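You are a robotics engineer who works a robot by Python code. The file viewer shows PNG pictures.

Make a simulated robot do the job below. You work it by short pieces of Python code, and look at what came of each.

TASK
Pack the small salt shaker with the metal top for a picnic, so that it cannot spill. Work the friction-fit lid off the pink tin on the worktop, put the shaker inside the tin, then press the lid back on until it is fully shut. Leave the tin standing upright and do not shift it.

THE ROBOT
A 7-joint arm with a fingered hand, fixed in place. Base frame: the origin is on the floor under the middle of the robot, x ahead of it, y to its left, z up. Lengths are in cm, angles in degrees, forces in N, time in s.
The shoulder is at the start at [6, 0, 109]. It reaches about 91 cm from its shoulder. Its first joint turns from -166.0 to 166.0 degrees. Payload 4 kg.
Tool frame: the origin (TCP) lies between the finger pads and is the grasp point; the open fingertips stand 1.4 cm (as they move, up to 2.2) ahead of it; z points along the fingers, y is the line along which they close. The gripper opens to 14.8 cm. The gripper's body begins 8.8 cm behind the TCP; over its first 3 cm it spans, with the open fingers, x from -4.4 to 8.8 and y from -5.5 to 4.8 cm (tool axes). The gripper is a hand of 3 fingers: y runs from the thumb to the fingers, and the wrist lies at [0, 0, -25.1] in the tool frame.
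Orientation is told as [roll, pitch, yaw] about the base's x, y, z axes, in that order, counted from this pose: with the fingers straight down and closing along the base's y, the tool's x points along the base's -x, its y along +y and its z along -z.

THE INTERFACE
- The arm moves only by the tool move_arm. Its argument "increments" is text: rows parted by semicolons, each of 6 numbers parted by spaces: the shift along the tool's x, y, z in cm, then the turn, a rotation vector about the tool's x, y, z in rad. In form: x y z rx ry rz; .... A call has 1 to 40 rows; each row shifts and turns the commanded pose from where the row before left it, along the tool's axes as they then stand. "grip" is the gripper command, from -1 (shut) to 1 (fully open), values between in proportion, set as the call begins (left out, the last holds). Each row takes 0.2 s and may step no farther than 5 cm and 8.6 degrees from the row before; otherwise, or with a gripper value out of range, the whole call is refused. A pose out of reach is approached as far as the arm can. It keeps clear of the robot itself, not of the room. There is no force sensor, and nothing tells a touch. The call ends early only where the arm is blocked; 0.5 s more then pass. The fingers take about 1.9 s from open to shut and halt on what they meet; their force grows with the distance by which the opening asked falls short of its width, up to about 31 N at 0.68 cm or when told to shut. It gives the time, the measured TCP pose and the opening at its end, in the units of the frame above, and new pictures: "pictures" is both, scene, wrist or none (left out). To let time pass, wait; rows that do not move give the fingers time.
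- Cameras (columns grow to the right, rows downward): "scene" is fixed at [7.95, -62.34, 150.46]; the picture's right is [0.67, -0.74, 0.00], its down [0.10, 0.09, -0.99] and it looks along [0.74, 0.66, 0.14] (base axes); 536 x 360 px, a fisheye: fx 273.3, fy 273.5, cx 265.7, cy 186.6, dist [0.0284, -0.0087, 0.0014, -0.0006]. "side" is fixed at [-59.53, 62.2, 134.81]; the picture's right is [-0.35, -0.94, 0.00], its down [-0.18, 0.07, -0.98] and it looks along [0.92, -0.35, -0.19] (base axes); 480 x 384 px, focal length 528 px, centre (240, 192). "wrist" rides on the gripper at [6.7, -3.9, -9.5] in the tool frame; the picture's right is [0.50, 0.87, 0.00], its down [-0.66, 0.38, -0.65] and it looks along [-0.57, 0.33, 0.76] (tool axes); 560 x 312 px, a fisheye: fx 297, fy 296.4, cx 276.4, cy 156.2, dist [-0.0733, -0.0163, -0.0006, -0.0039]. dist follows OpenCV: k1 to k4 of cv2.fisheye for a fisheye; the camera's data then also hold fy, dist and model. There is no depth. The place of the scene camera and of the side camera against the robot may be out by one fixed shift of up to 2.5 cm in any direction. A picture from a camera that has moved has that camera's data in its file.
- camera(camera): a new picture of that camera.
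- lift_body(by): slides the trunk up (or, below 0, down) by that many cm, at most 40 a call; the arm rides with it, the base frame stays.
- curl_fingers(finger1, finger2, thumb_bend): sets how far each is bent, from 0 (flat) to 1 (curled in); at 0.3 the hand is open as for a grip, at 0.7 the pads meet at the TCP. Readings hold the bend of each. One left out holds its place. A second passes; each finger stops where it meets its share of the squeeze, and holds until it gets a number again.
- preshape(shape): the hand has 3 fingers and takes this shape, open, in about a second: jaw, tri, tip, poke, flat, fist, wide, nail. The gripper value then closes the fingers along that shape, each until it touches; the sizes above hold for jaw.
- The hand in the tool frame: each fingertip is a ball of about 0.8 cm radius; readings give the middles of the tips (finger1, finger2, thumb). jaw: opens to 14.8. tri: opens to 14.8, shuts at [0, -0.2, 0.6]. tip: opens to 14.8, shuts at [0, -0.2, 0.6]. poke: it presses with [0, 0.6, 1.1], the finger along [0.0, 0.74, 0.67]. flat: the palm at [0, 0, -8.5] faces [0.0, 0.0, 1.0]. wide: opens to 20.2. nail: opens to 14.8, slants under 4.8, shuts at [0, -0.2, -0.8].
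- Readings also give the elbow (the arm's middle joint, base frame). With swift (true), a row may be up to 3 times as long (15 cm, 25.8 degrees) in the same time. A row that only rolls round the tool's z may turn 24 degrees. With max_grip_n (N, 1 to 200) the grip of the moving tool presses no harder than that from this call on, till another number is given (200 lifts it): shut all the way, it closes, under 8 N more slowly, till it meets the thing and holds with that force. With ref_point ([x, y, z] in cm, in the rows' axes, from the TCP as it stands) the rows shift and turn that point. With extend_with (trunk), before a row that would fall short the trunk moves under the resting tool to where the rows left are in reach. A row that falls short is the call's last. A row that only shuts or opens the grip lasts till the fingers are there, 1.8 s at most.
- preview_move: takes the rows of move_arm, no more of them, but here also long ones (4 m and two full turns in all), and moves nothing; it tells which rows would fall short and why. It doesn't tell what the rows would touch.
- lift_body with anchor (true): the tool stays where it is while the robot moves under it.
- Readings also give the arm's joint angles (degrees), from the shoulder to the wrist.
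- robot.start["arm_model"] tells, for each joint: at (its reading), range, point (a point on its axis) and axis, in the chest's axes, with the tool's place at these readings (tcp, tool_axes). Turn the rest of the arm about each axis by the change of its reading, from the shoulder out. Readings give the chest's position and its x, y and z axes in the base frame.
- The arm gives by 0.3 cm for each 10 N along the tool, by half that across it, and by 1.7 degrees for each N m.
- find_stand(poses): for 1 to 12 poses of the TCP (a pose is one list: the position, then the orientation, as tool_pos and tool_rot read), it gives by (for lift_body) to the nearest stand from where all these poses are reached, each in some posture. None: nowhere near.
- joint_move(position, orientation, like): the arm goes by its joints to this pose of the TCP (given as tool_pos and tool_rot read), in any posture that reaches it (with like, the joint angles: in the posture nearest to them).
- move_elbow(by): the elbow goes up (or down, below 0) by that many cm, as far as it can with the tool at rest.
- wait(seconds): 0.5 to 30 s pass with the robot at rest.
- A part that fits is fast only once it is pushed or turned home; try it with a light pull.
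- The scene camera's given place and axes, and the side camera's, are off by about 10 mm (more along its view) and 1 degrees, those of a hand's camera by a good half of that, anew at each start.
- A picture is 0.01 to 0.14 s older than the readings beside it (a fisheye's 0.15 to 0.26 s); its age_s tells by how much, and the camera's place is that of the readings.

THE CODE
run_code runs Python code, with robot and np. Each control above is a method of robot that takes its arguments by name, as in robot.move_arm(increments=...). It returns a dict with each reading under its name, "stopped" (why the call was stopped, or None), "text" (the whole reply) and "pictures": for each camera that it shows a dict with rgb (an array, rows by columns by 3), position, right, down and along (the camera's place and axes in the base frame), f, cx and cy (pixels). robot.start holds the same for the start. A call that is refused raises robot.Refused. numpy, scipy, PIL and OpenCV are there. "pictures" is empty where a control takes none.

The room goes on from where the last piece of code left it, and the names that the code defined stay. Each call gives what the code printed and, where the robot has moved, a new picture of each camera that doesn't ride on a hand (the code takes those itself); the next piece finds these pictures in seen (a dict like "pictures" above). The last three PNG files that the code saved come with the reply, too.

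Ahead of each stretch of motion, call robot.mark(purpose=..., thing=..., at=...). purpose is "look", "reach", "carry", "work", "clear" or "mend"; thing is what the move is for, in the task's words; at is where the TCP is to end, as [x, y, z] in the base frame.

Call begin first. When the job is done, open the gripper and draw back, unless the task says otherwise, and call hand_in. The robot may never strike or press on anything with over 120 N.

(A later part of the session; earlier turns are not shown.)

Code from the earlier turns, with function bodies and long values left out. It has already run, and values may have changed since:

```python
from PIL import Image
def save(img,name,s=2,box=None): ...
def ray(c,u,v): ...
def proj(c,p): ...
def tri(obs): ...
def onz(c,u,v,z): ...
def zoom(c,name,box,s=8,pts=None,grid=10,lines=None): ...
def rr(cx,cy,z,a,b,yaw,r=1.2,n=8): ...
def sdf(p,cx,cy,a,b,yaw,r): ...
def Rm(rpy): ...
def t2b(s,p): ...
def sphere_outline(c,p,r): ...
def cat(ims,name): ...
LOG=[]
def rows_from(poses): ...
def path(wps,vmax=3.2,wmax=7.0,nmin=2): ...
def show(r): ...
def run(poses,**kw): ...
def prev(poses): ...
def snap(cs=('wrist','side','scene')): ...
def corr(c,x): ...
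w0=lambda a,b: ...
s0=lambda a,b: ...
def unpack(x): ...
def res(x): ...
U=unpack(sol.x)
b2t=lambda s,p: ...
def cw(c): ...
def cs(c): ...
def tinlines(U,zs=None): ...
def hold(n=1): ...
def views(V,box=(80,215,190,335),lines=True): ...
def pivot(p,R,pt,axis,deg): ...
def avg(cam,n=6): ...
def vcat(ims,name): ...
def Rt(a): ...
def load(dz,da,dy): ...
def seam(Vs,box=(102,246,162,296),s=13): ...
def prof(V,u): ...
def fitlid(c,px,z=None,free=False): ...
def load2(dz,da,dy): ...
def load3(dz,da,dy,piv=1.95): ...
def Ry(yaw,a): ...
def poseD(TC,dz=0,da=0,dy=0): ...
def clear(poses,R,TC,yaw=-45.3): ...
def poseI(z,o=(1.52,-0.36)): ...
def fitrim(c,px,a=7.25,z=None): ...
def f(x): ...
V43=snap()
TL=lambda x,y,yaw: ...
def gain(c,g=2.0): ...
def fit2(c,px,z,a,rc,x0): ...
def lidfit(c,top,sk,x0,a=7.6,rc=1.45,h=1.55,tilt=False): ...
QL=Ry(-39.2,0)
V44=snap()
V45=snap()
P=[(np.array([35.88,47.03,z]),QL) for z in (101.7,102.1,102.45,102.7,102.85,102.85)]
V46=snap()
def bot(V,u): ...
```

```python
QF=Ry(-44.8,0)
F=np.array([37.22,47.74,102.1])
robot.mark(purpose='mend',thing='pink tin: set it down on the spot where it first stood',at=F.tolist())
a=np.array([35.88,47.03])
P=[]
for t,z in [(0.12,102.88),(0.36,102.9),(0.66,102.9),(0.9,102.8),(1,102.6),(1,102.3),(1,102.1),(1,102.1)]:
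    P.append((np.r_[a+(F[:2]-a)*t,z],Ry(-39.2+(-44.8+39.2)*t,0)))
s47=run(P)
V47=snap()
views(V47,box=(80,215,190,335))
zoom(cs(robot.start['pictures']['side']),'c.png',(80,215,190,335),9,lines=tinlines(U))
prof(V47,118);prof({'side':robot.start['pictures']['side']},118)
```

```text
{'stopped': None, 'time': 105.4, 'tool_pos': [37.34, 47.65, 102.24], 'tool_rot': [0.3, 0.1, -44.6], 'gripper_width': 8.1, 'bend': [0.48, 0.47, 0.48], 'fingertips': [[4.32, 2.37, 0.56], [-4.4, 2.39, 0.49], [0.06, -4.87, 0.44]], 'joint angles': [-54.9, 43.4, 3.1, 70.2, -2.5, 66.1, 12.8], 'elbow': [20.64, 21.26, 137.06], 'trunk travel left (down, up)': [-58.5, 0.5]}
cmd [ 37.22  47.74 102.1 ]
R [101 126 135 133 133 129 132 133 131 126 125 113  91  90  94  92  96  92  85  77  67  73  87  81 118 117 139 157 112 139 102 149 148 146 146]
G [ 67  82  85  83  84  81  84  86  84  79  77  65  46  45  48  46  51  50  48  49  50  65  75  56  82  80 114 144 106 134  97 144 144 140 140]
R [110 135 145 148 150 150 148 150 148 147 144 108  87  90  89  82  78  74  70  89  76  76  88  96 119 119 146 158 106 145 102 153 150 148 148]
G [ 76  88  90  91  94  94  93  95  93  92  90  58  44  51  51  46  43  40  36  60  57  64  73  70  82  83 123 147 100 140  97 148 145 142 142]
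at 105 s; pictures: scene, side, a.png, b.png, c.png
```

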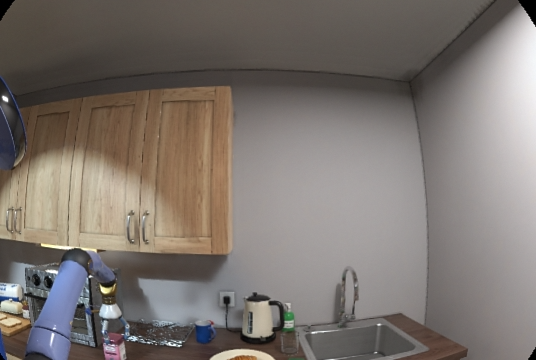

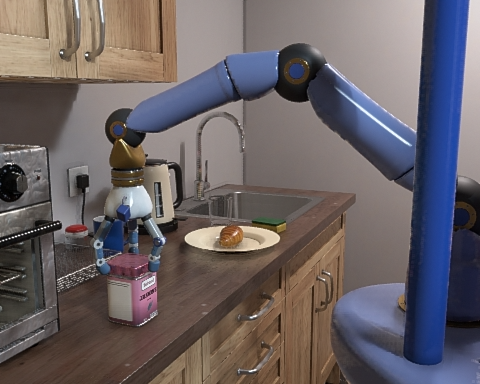

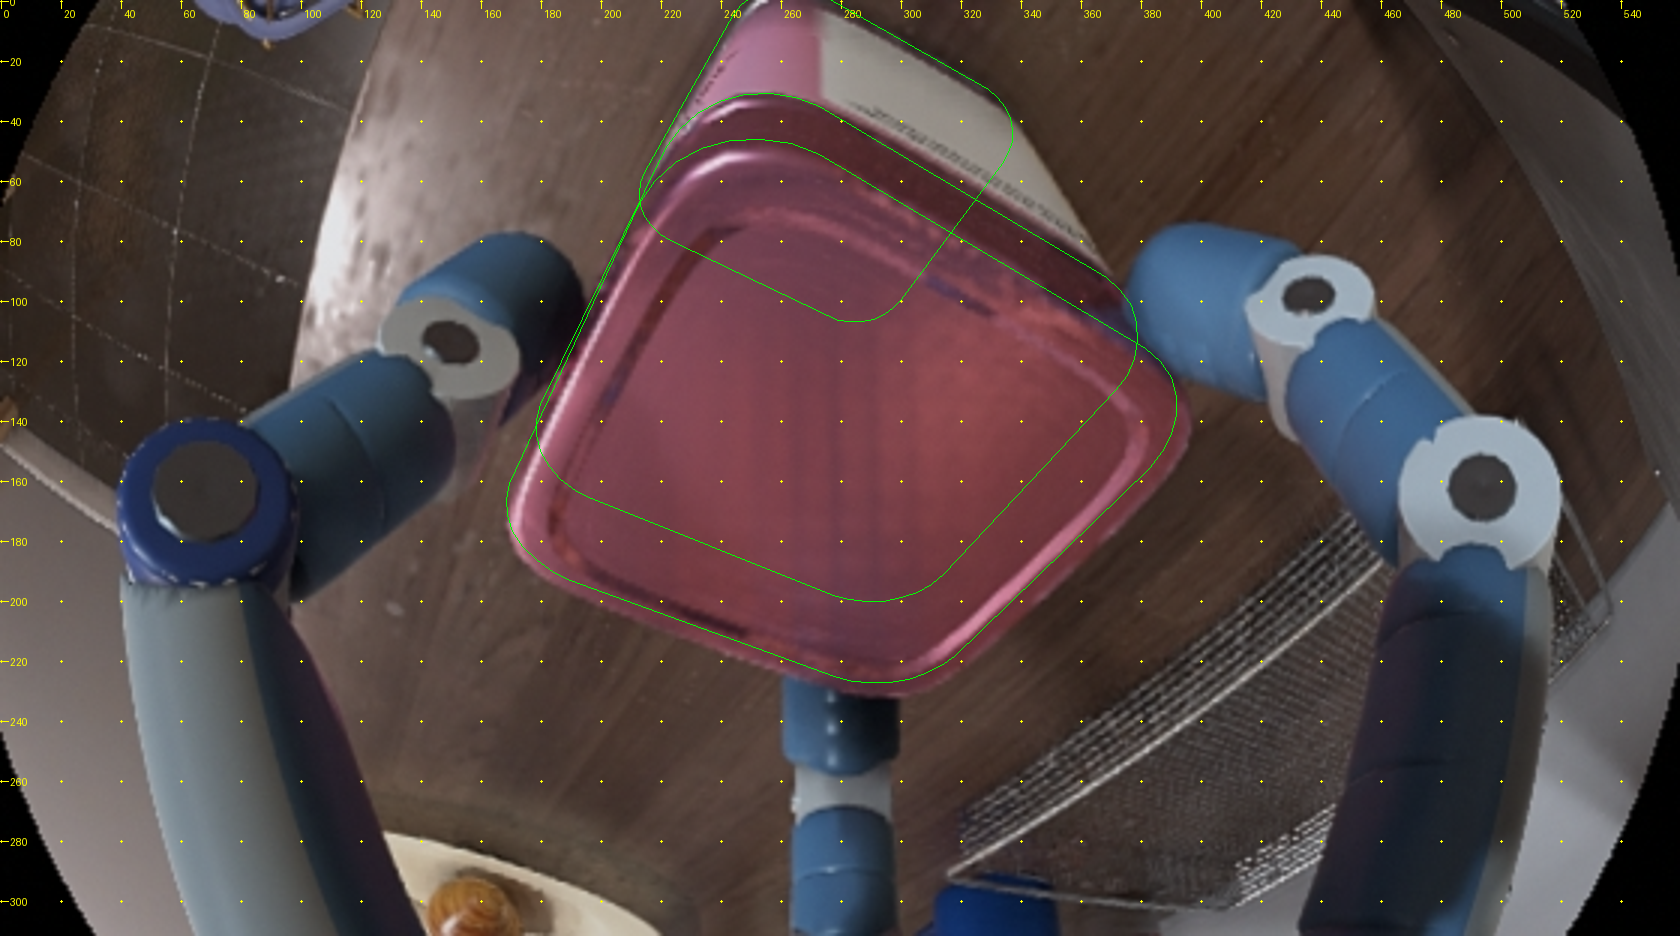

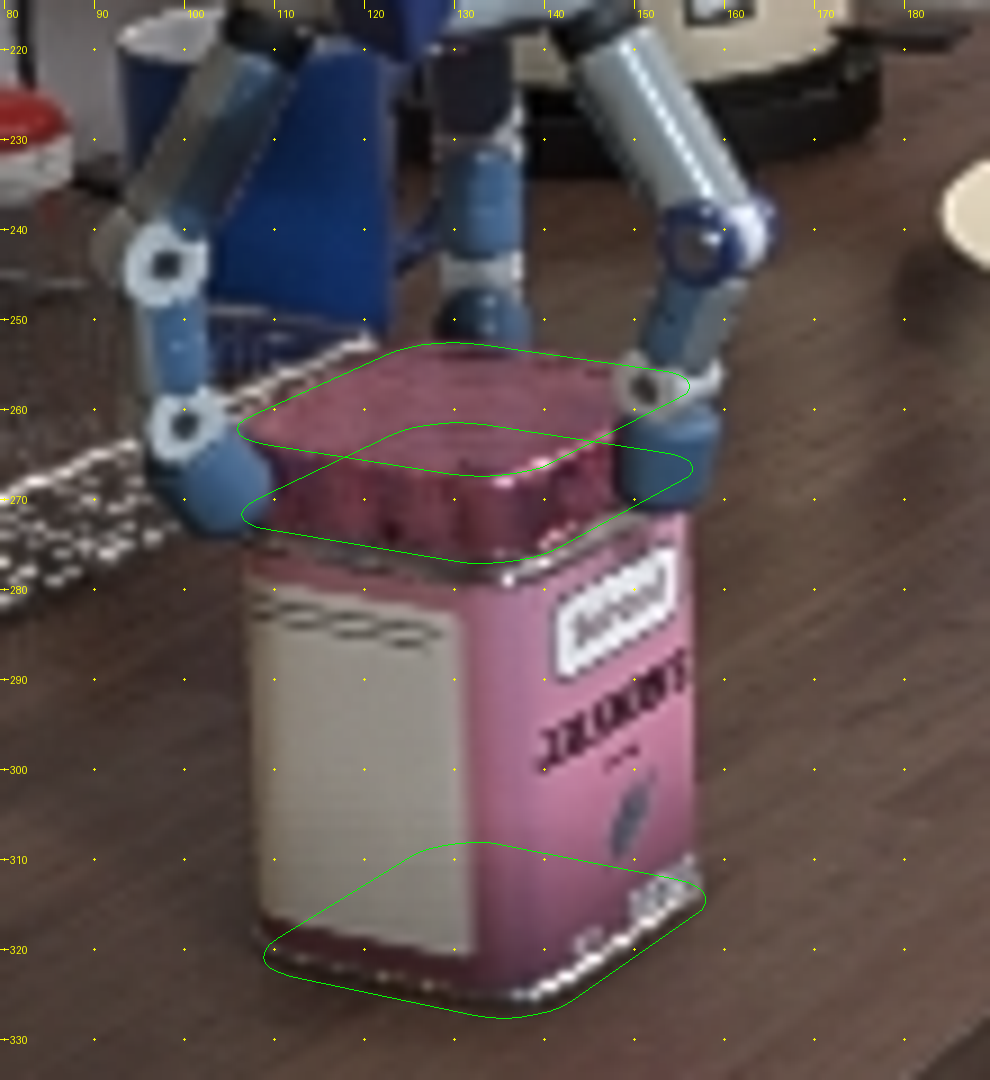

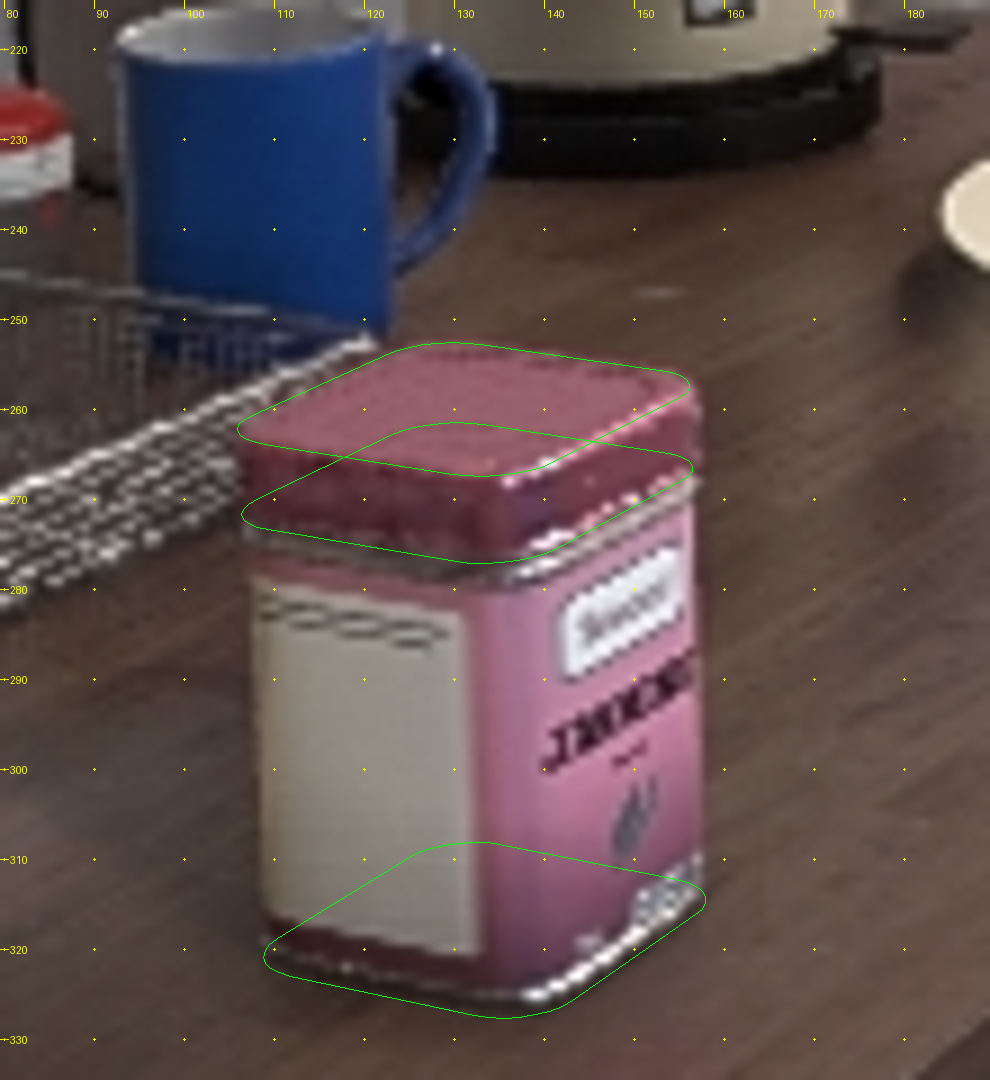

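```python
print([ (np.round(r['tool_pos'],0).tolist()) for r in LOG if r['tool_pos'][2]>110])
E=np.array([35.0,42.5,116.0])
robot.mark(purpose='clear',thing='pink tin',at=E.tolist())
P=hold(3)+path([([37.2,47.7,106.0],QF),([36.6,46.2,111.5],QF),(E,QF)],vmax=3.0)
prev(P)
s48=run(P,grip=0.7)
V48=snap()
views(V48,box=(80,215,190,335),lines=None)
prof(V48,118);prof({'side':robot.start['pictures']['side']},118)
A=np.asarray(robot.start['pictures']['side']['rgb']).astype('uint8');B=np.asarray(V48['side']['rgb']).astype('uint8')
Image.fromarray(np.concatenate([A[130:384,0:360],B[130:384,0:360]],1)).resize((1800,635),Image.BICUBIC).save('c.png')
```

```text
[[37.0, 47.0, 110.0], [35.0, 47.0, 111.0]]
every row is in reach
fingertips at the last pose, as now bent (base frame): [[33.7, 47.1, 115.4], [39.9, 41.0, 115.5], [31.7, 39.0, 115.5]]
{'stopped': None, 'time': 109.4, 'tool_pos': [35.33, 42.43, 115.87], 'tool_rot': [0.3, -0.1, -44.6], 'gripper_width': 12.6, 'bend': [0.36, 0.36, 0.36], 'fingertips': [[6.08, 3.47, 0.63], [-6.15, 3.59, 0.65], [0.04, -7.05, 0.6]], 'joint angles': [-52.9, 27.7, 3.9, 72.5, -1.8, 79.7, 11.3], 'elbow': [17.24, 15.4, 143.08], 'trunk travel left (down, up)': [-58.5, 0.5]}
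cmd [ 35.   42.5 116. ]
R [115 133 141 146 146 146 147 149 147 145 142 112  92  87  89  88  93  92  91  86  71  73  75  80 121 119 140 156 109 139 101 149 147 146 146]
G [ 79  86  89  92  92  92  93  95  93  89  87  61  46  45  49  47  51  51  51  53  50  59  59  51  82  81 115 144 103 134  95 144 142 141 140]
R [110 135 145 148 150 150 148 150 148 147 144 108  87  90  89  82  78  74  70  89  76  76  88  96 119 119 146 158 106 145 102 153 150 148 148]
G [ 76  88  90  91  94  94  93  95  93  92  90  58  44  51  51  46  43  40  36  60  57  64  73  70  82  83 123 147 100 140  97 148 145 142 142]
at 109 s; pictures: scene, side, a.png, b.png, c.png
```

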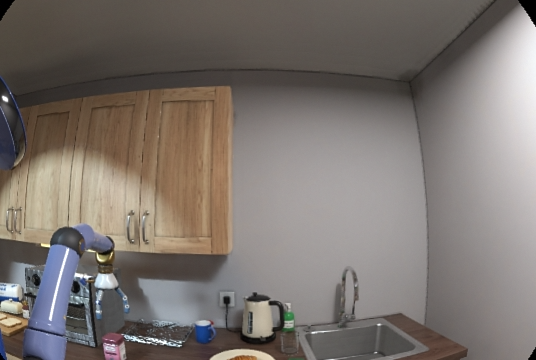

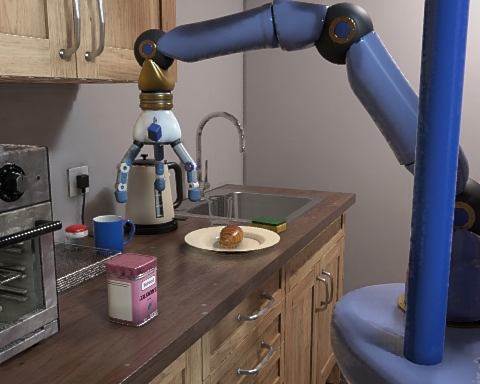

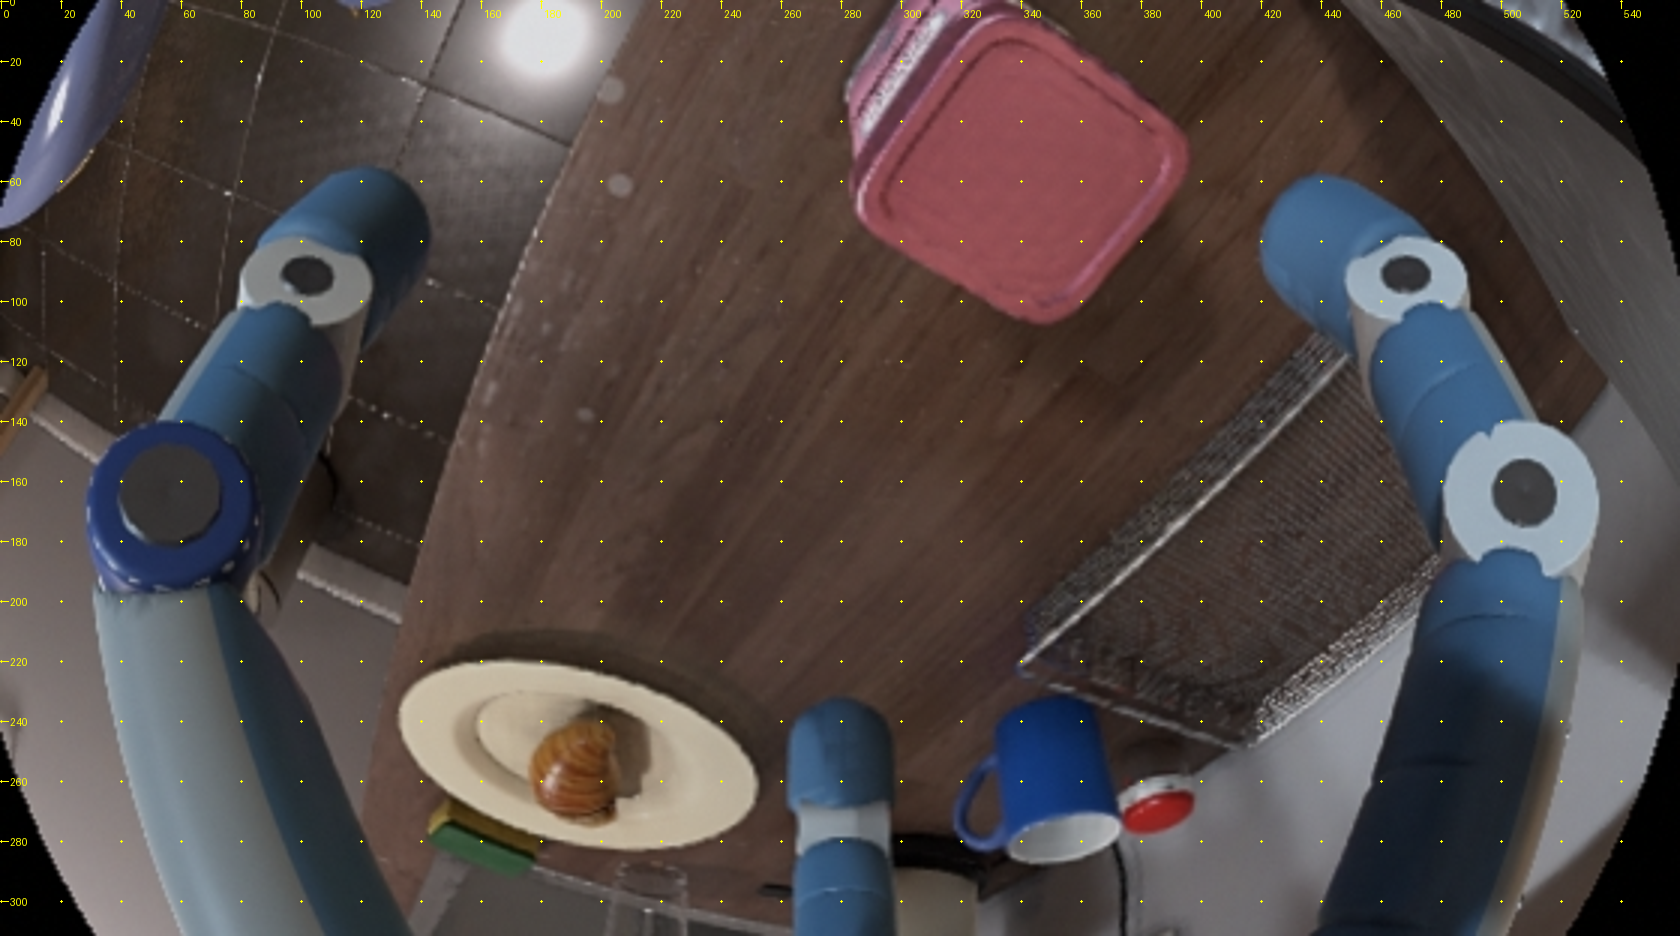

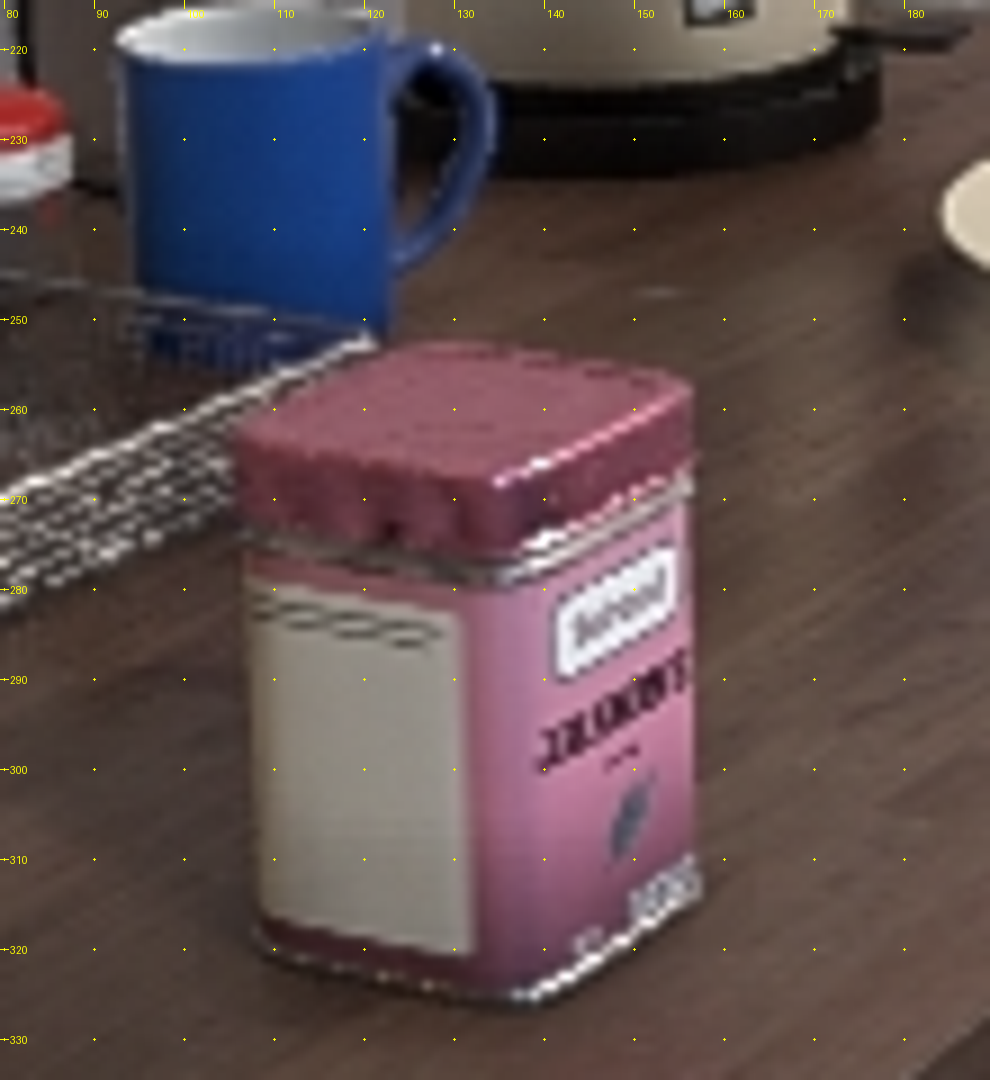

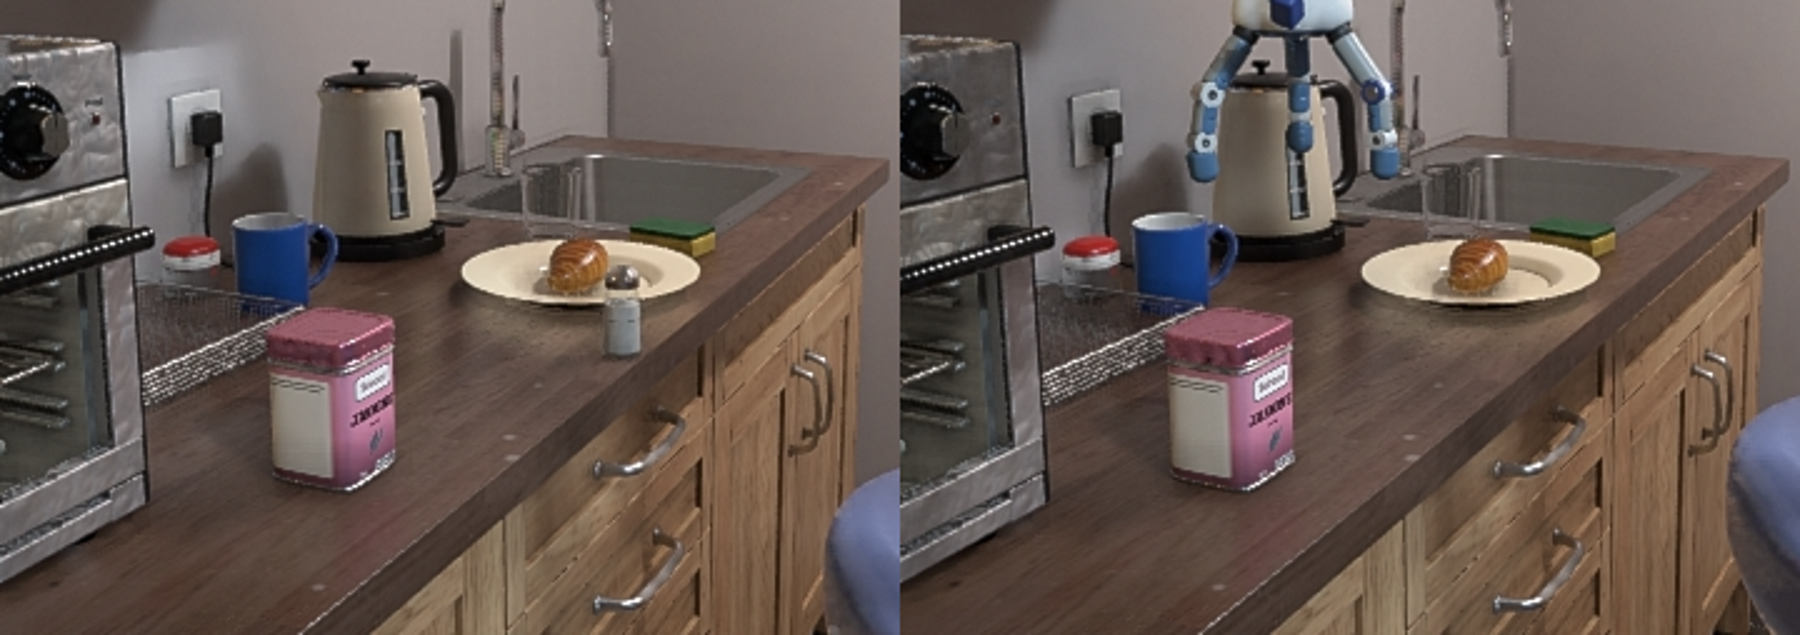

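Request:
hand_in()

```text
Handed in.
```

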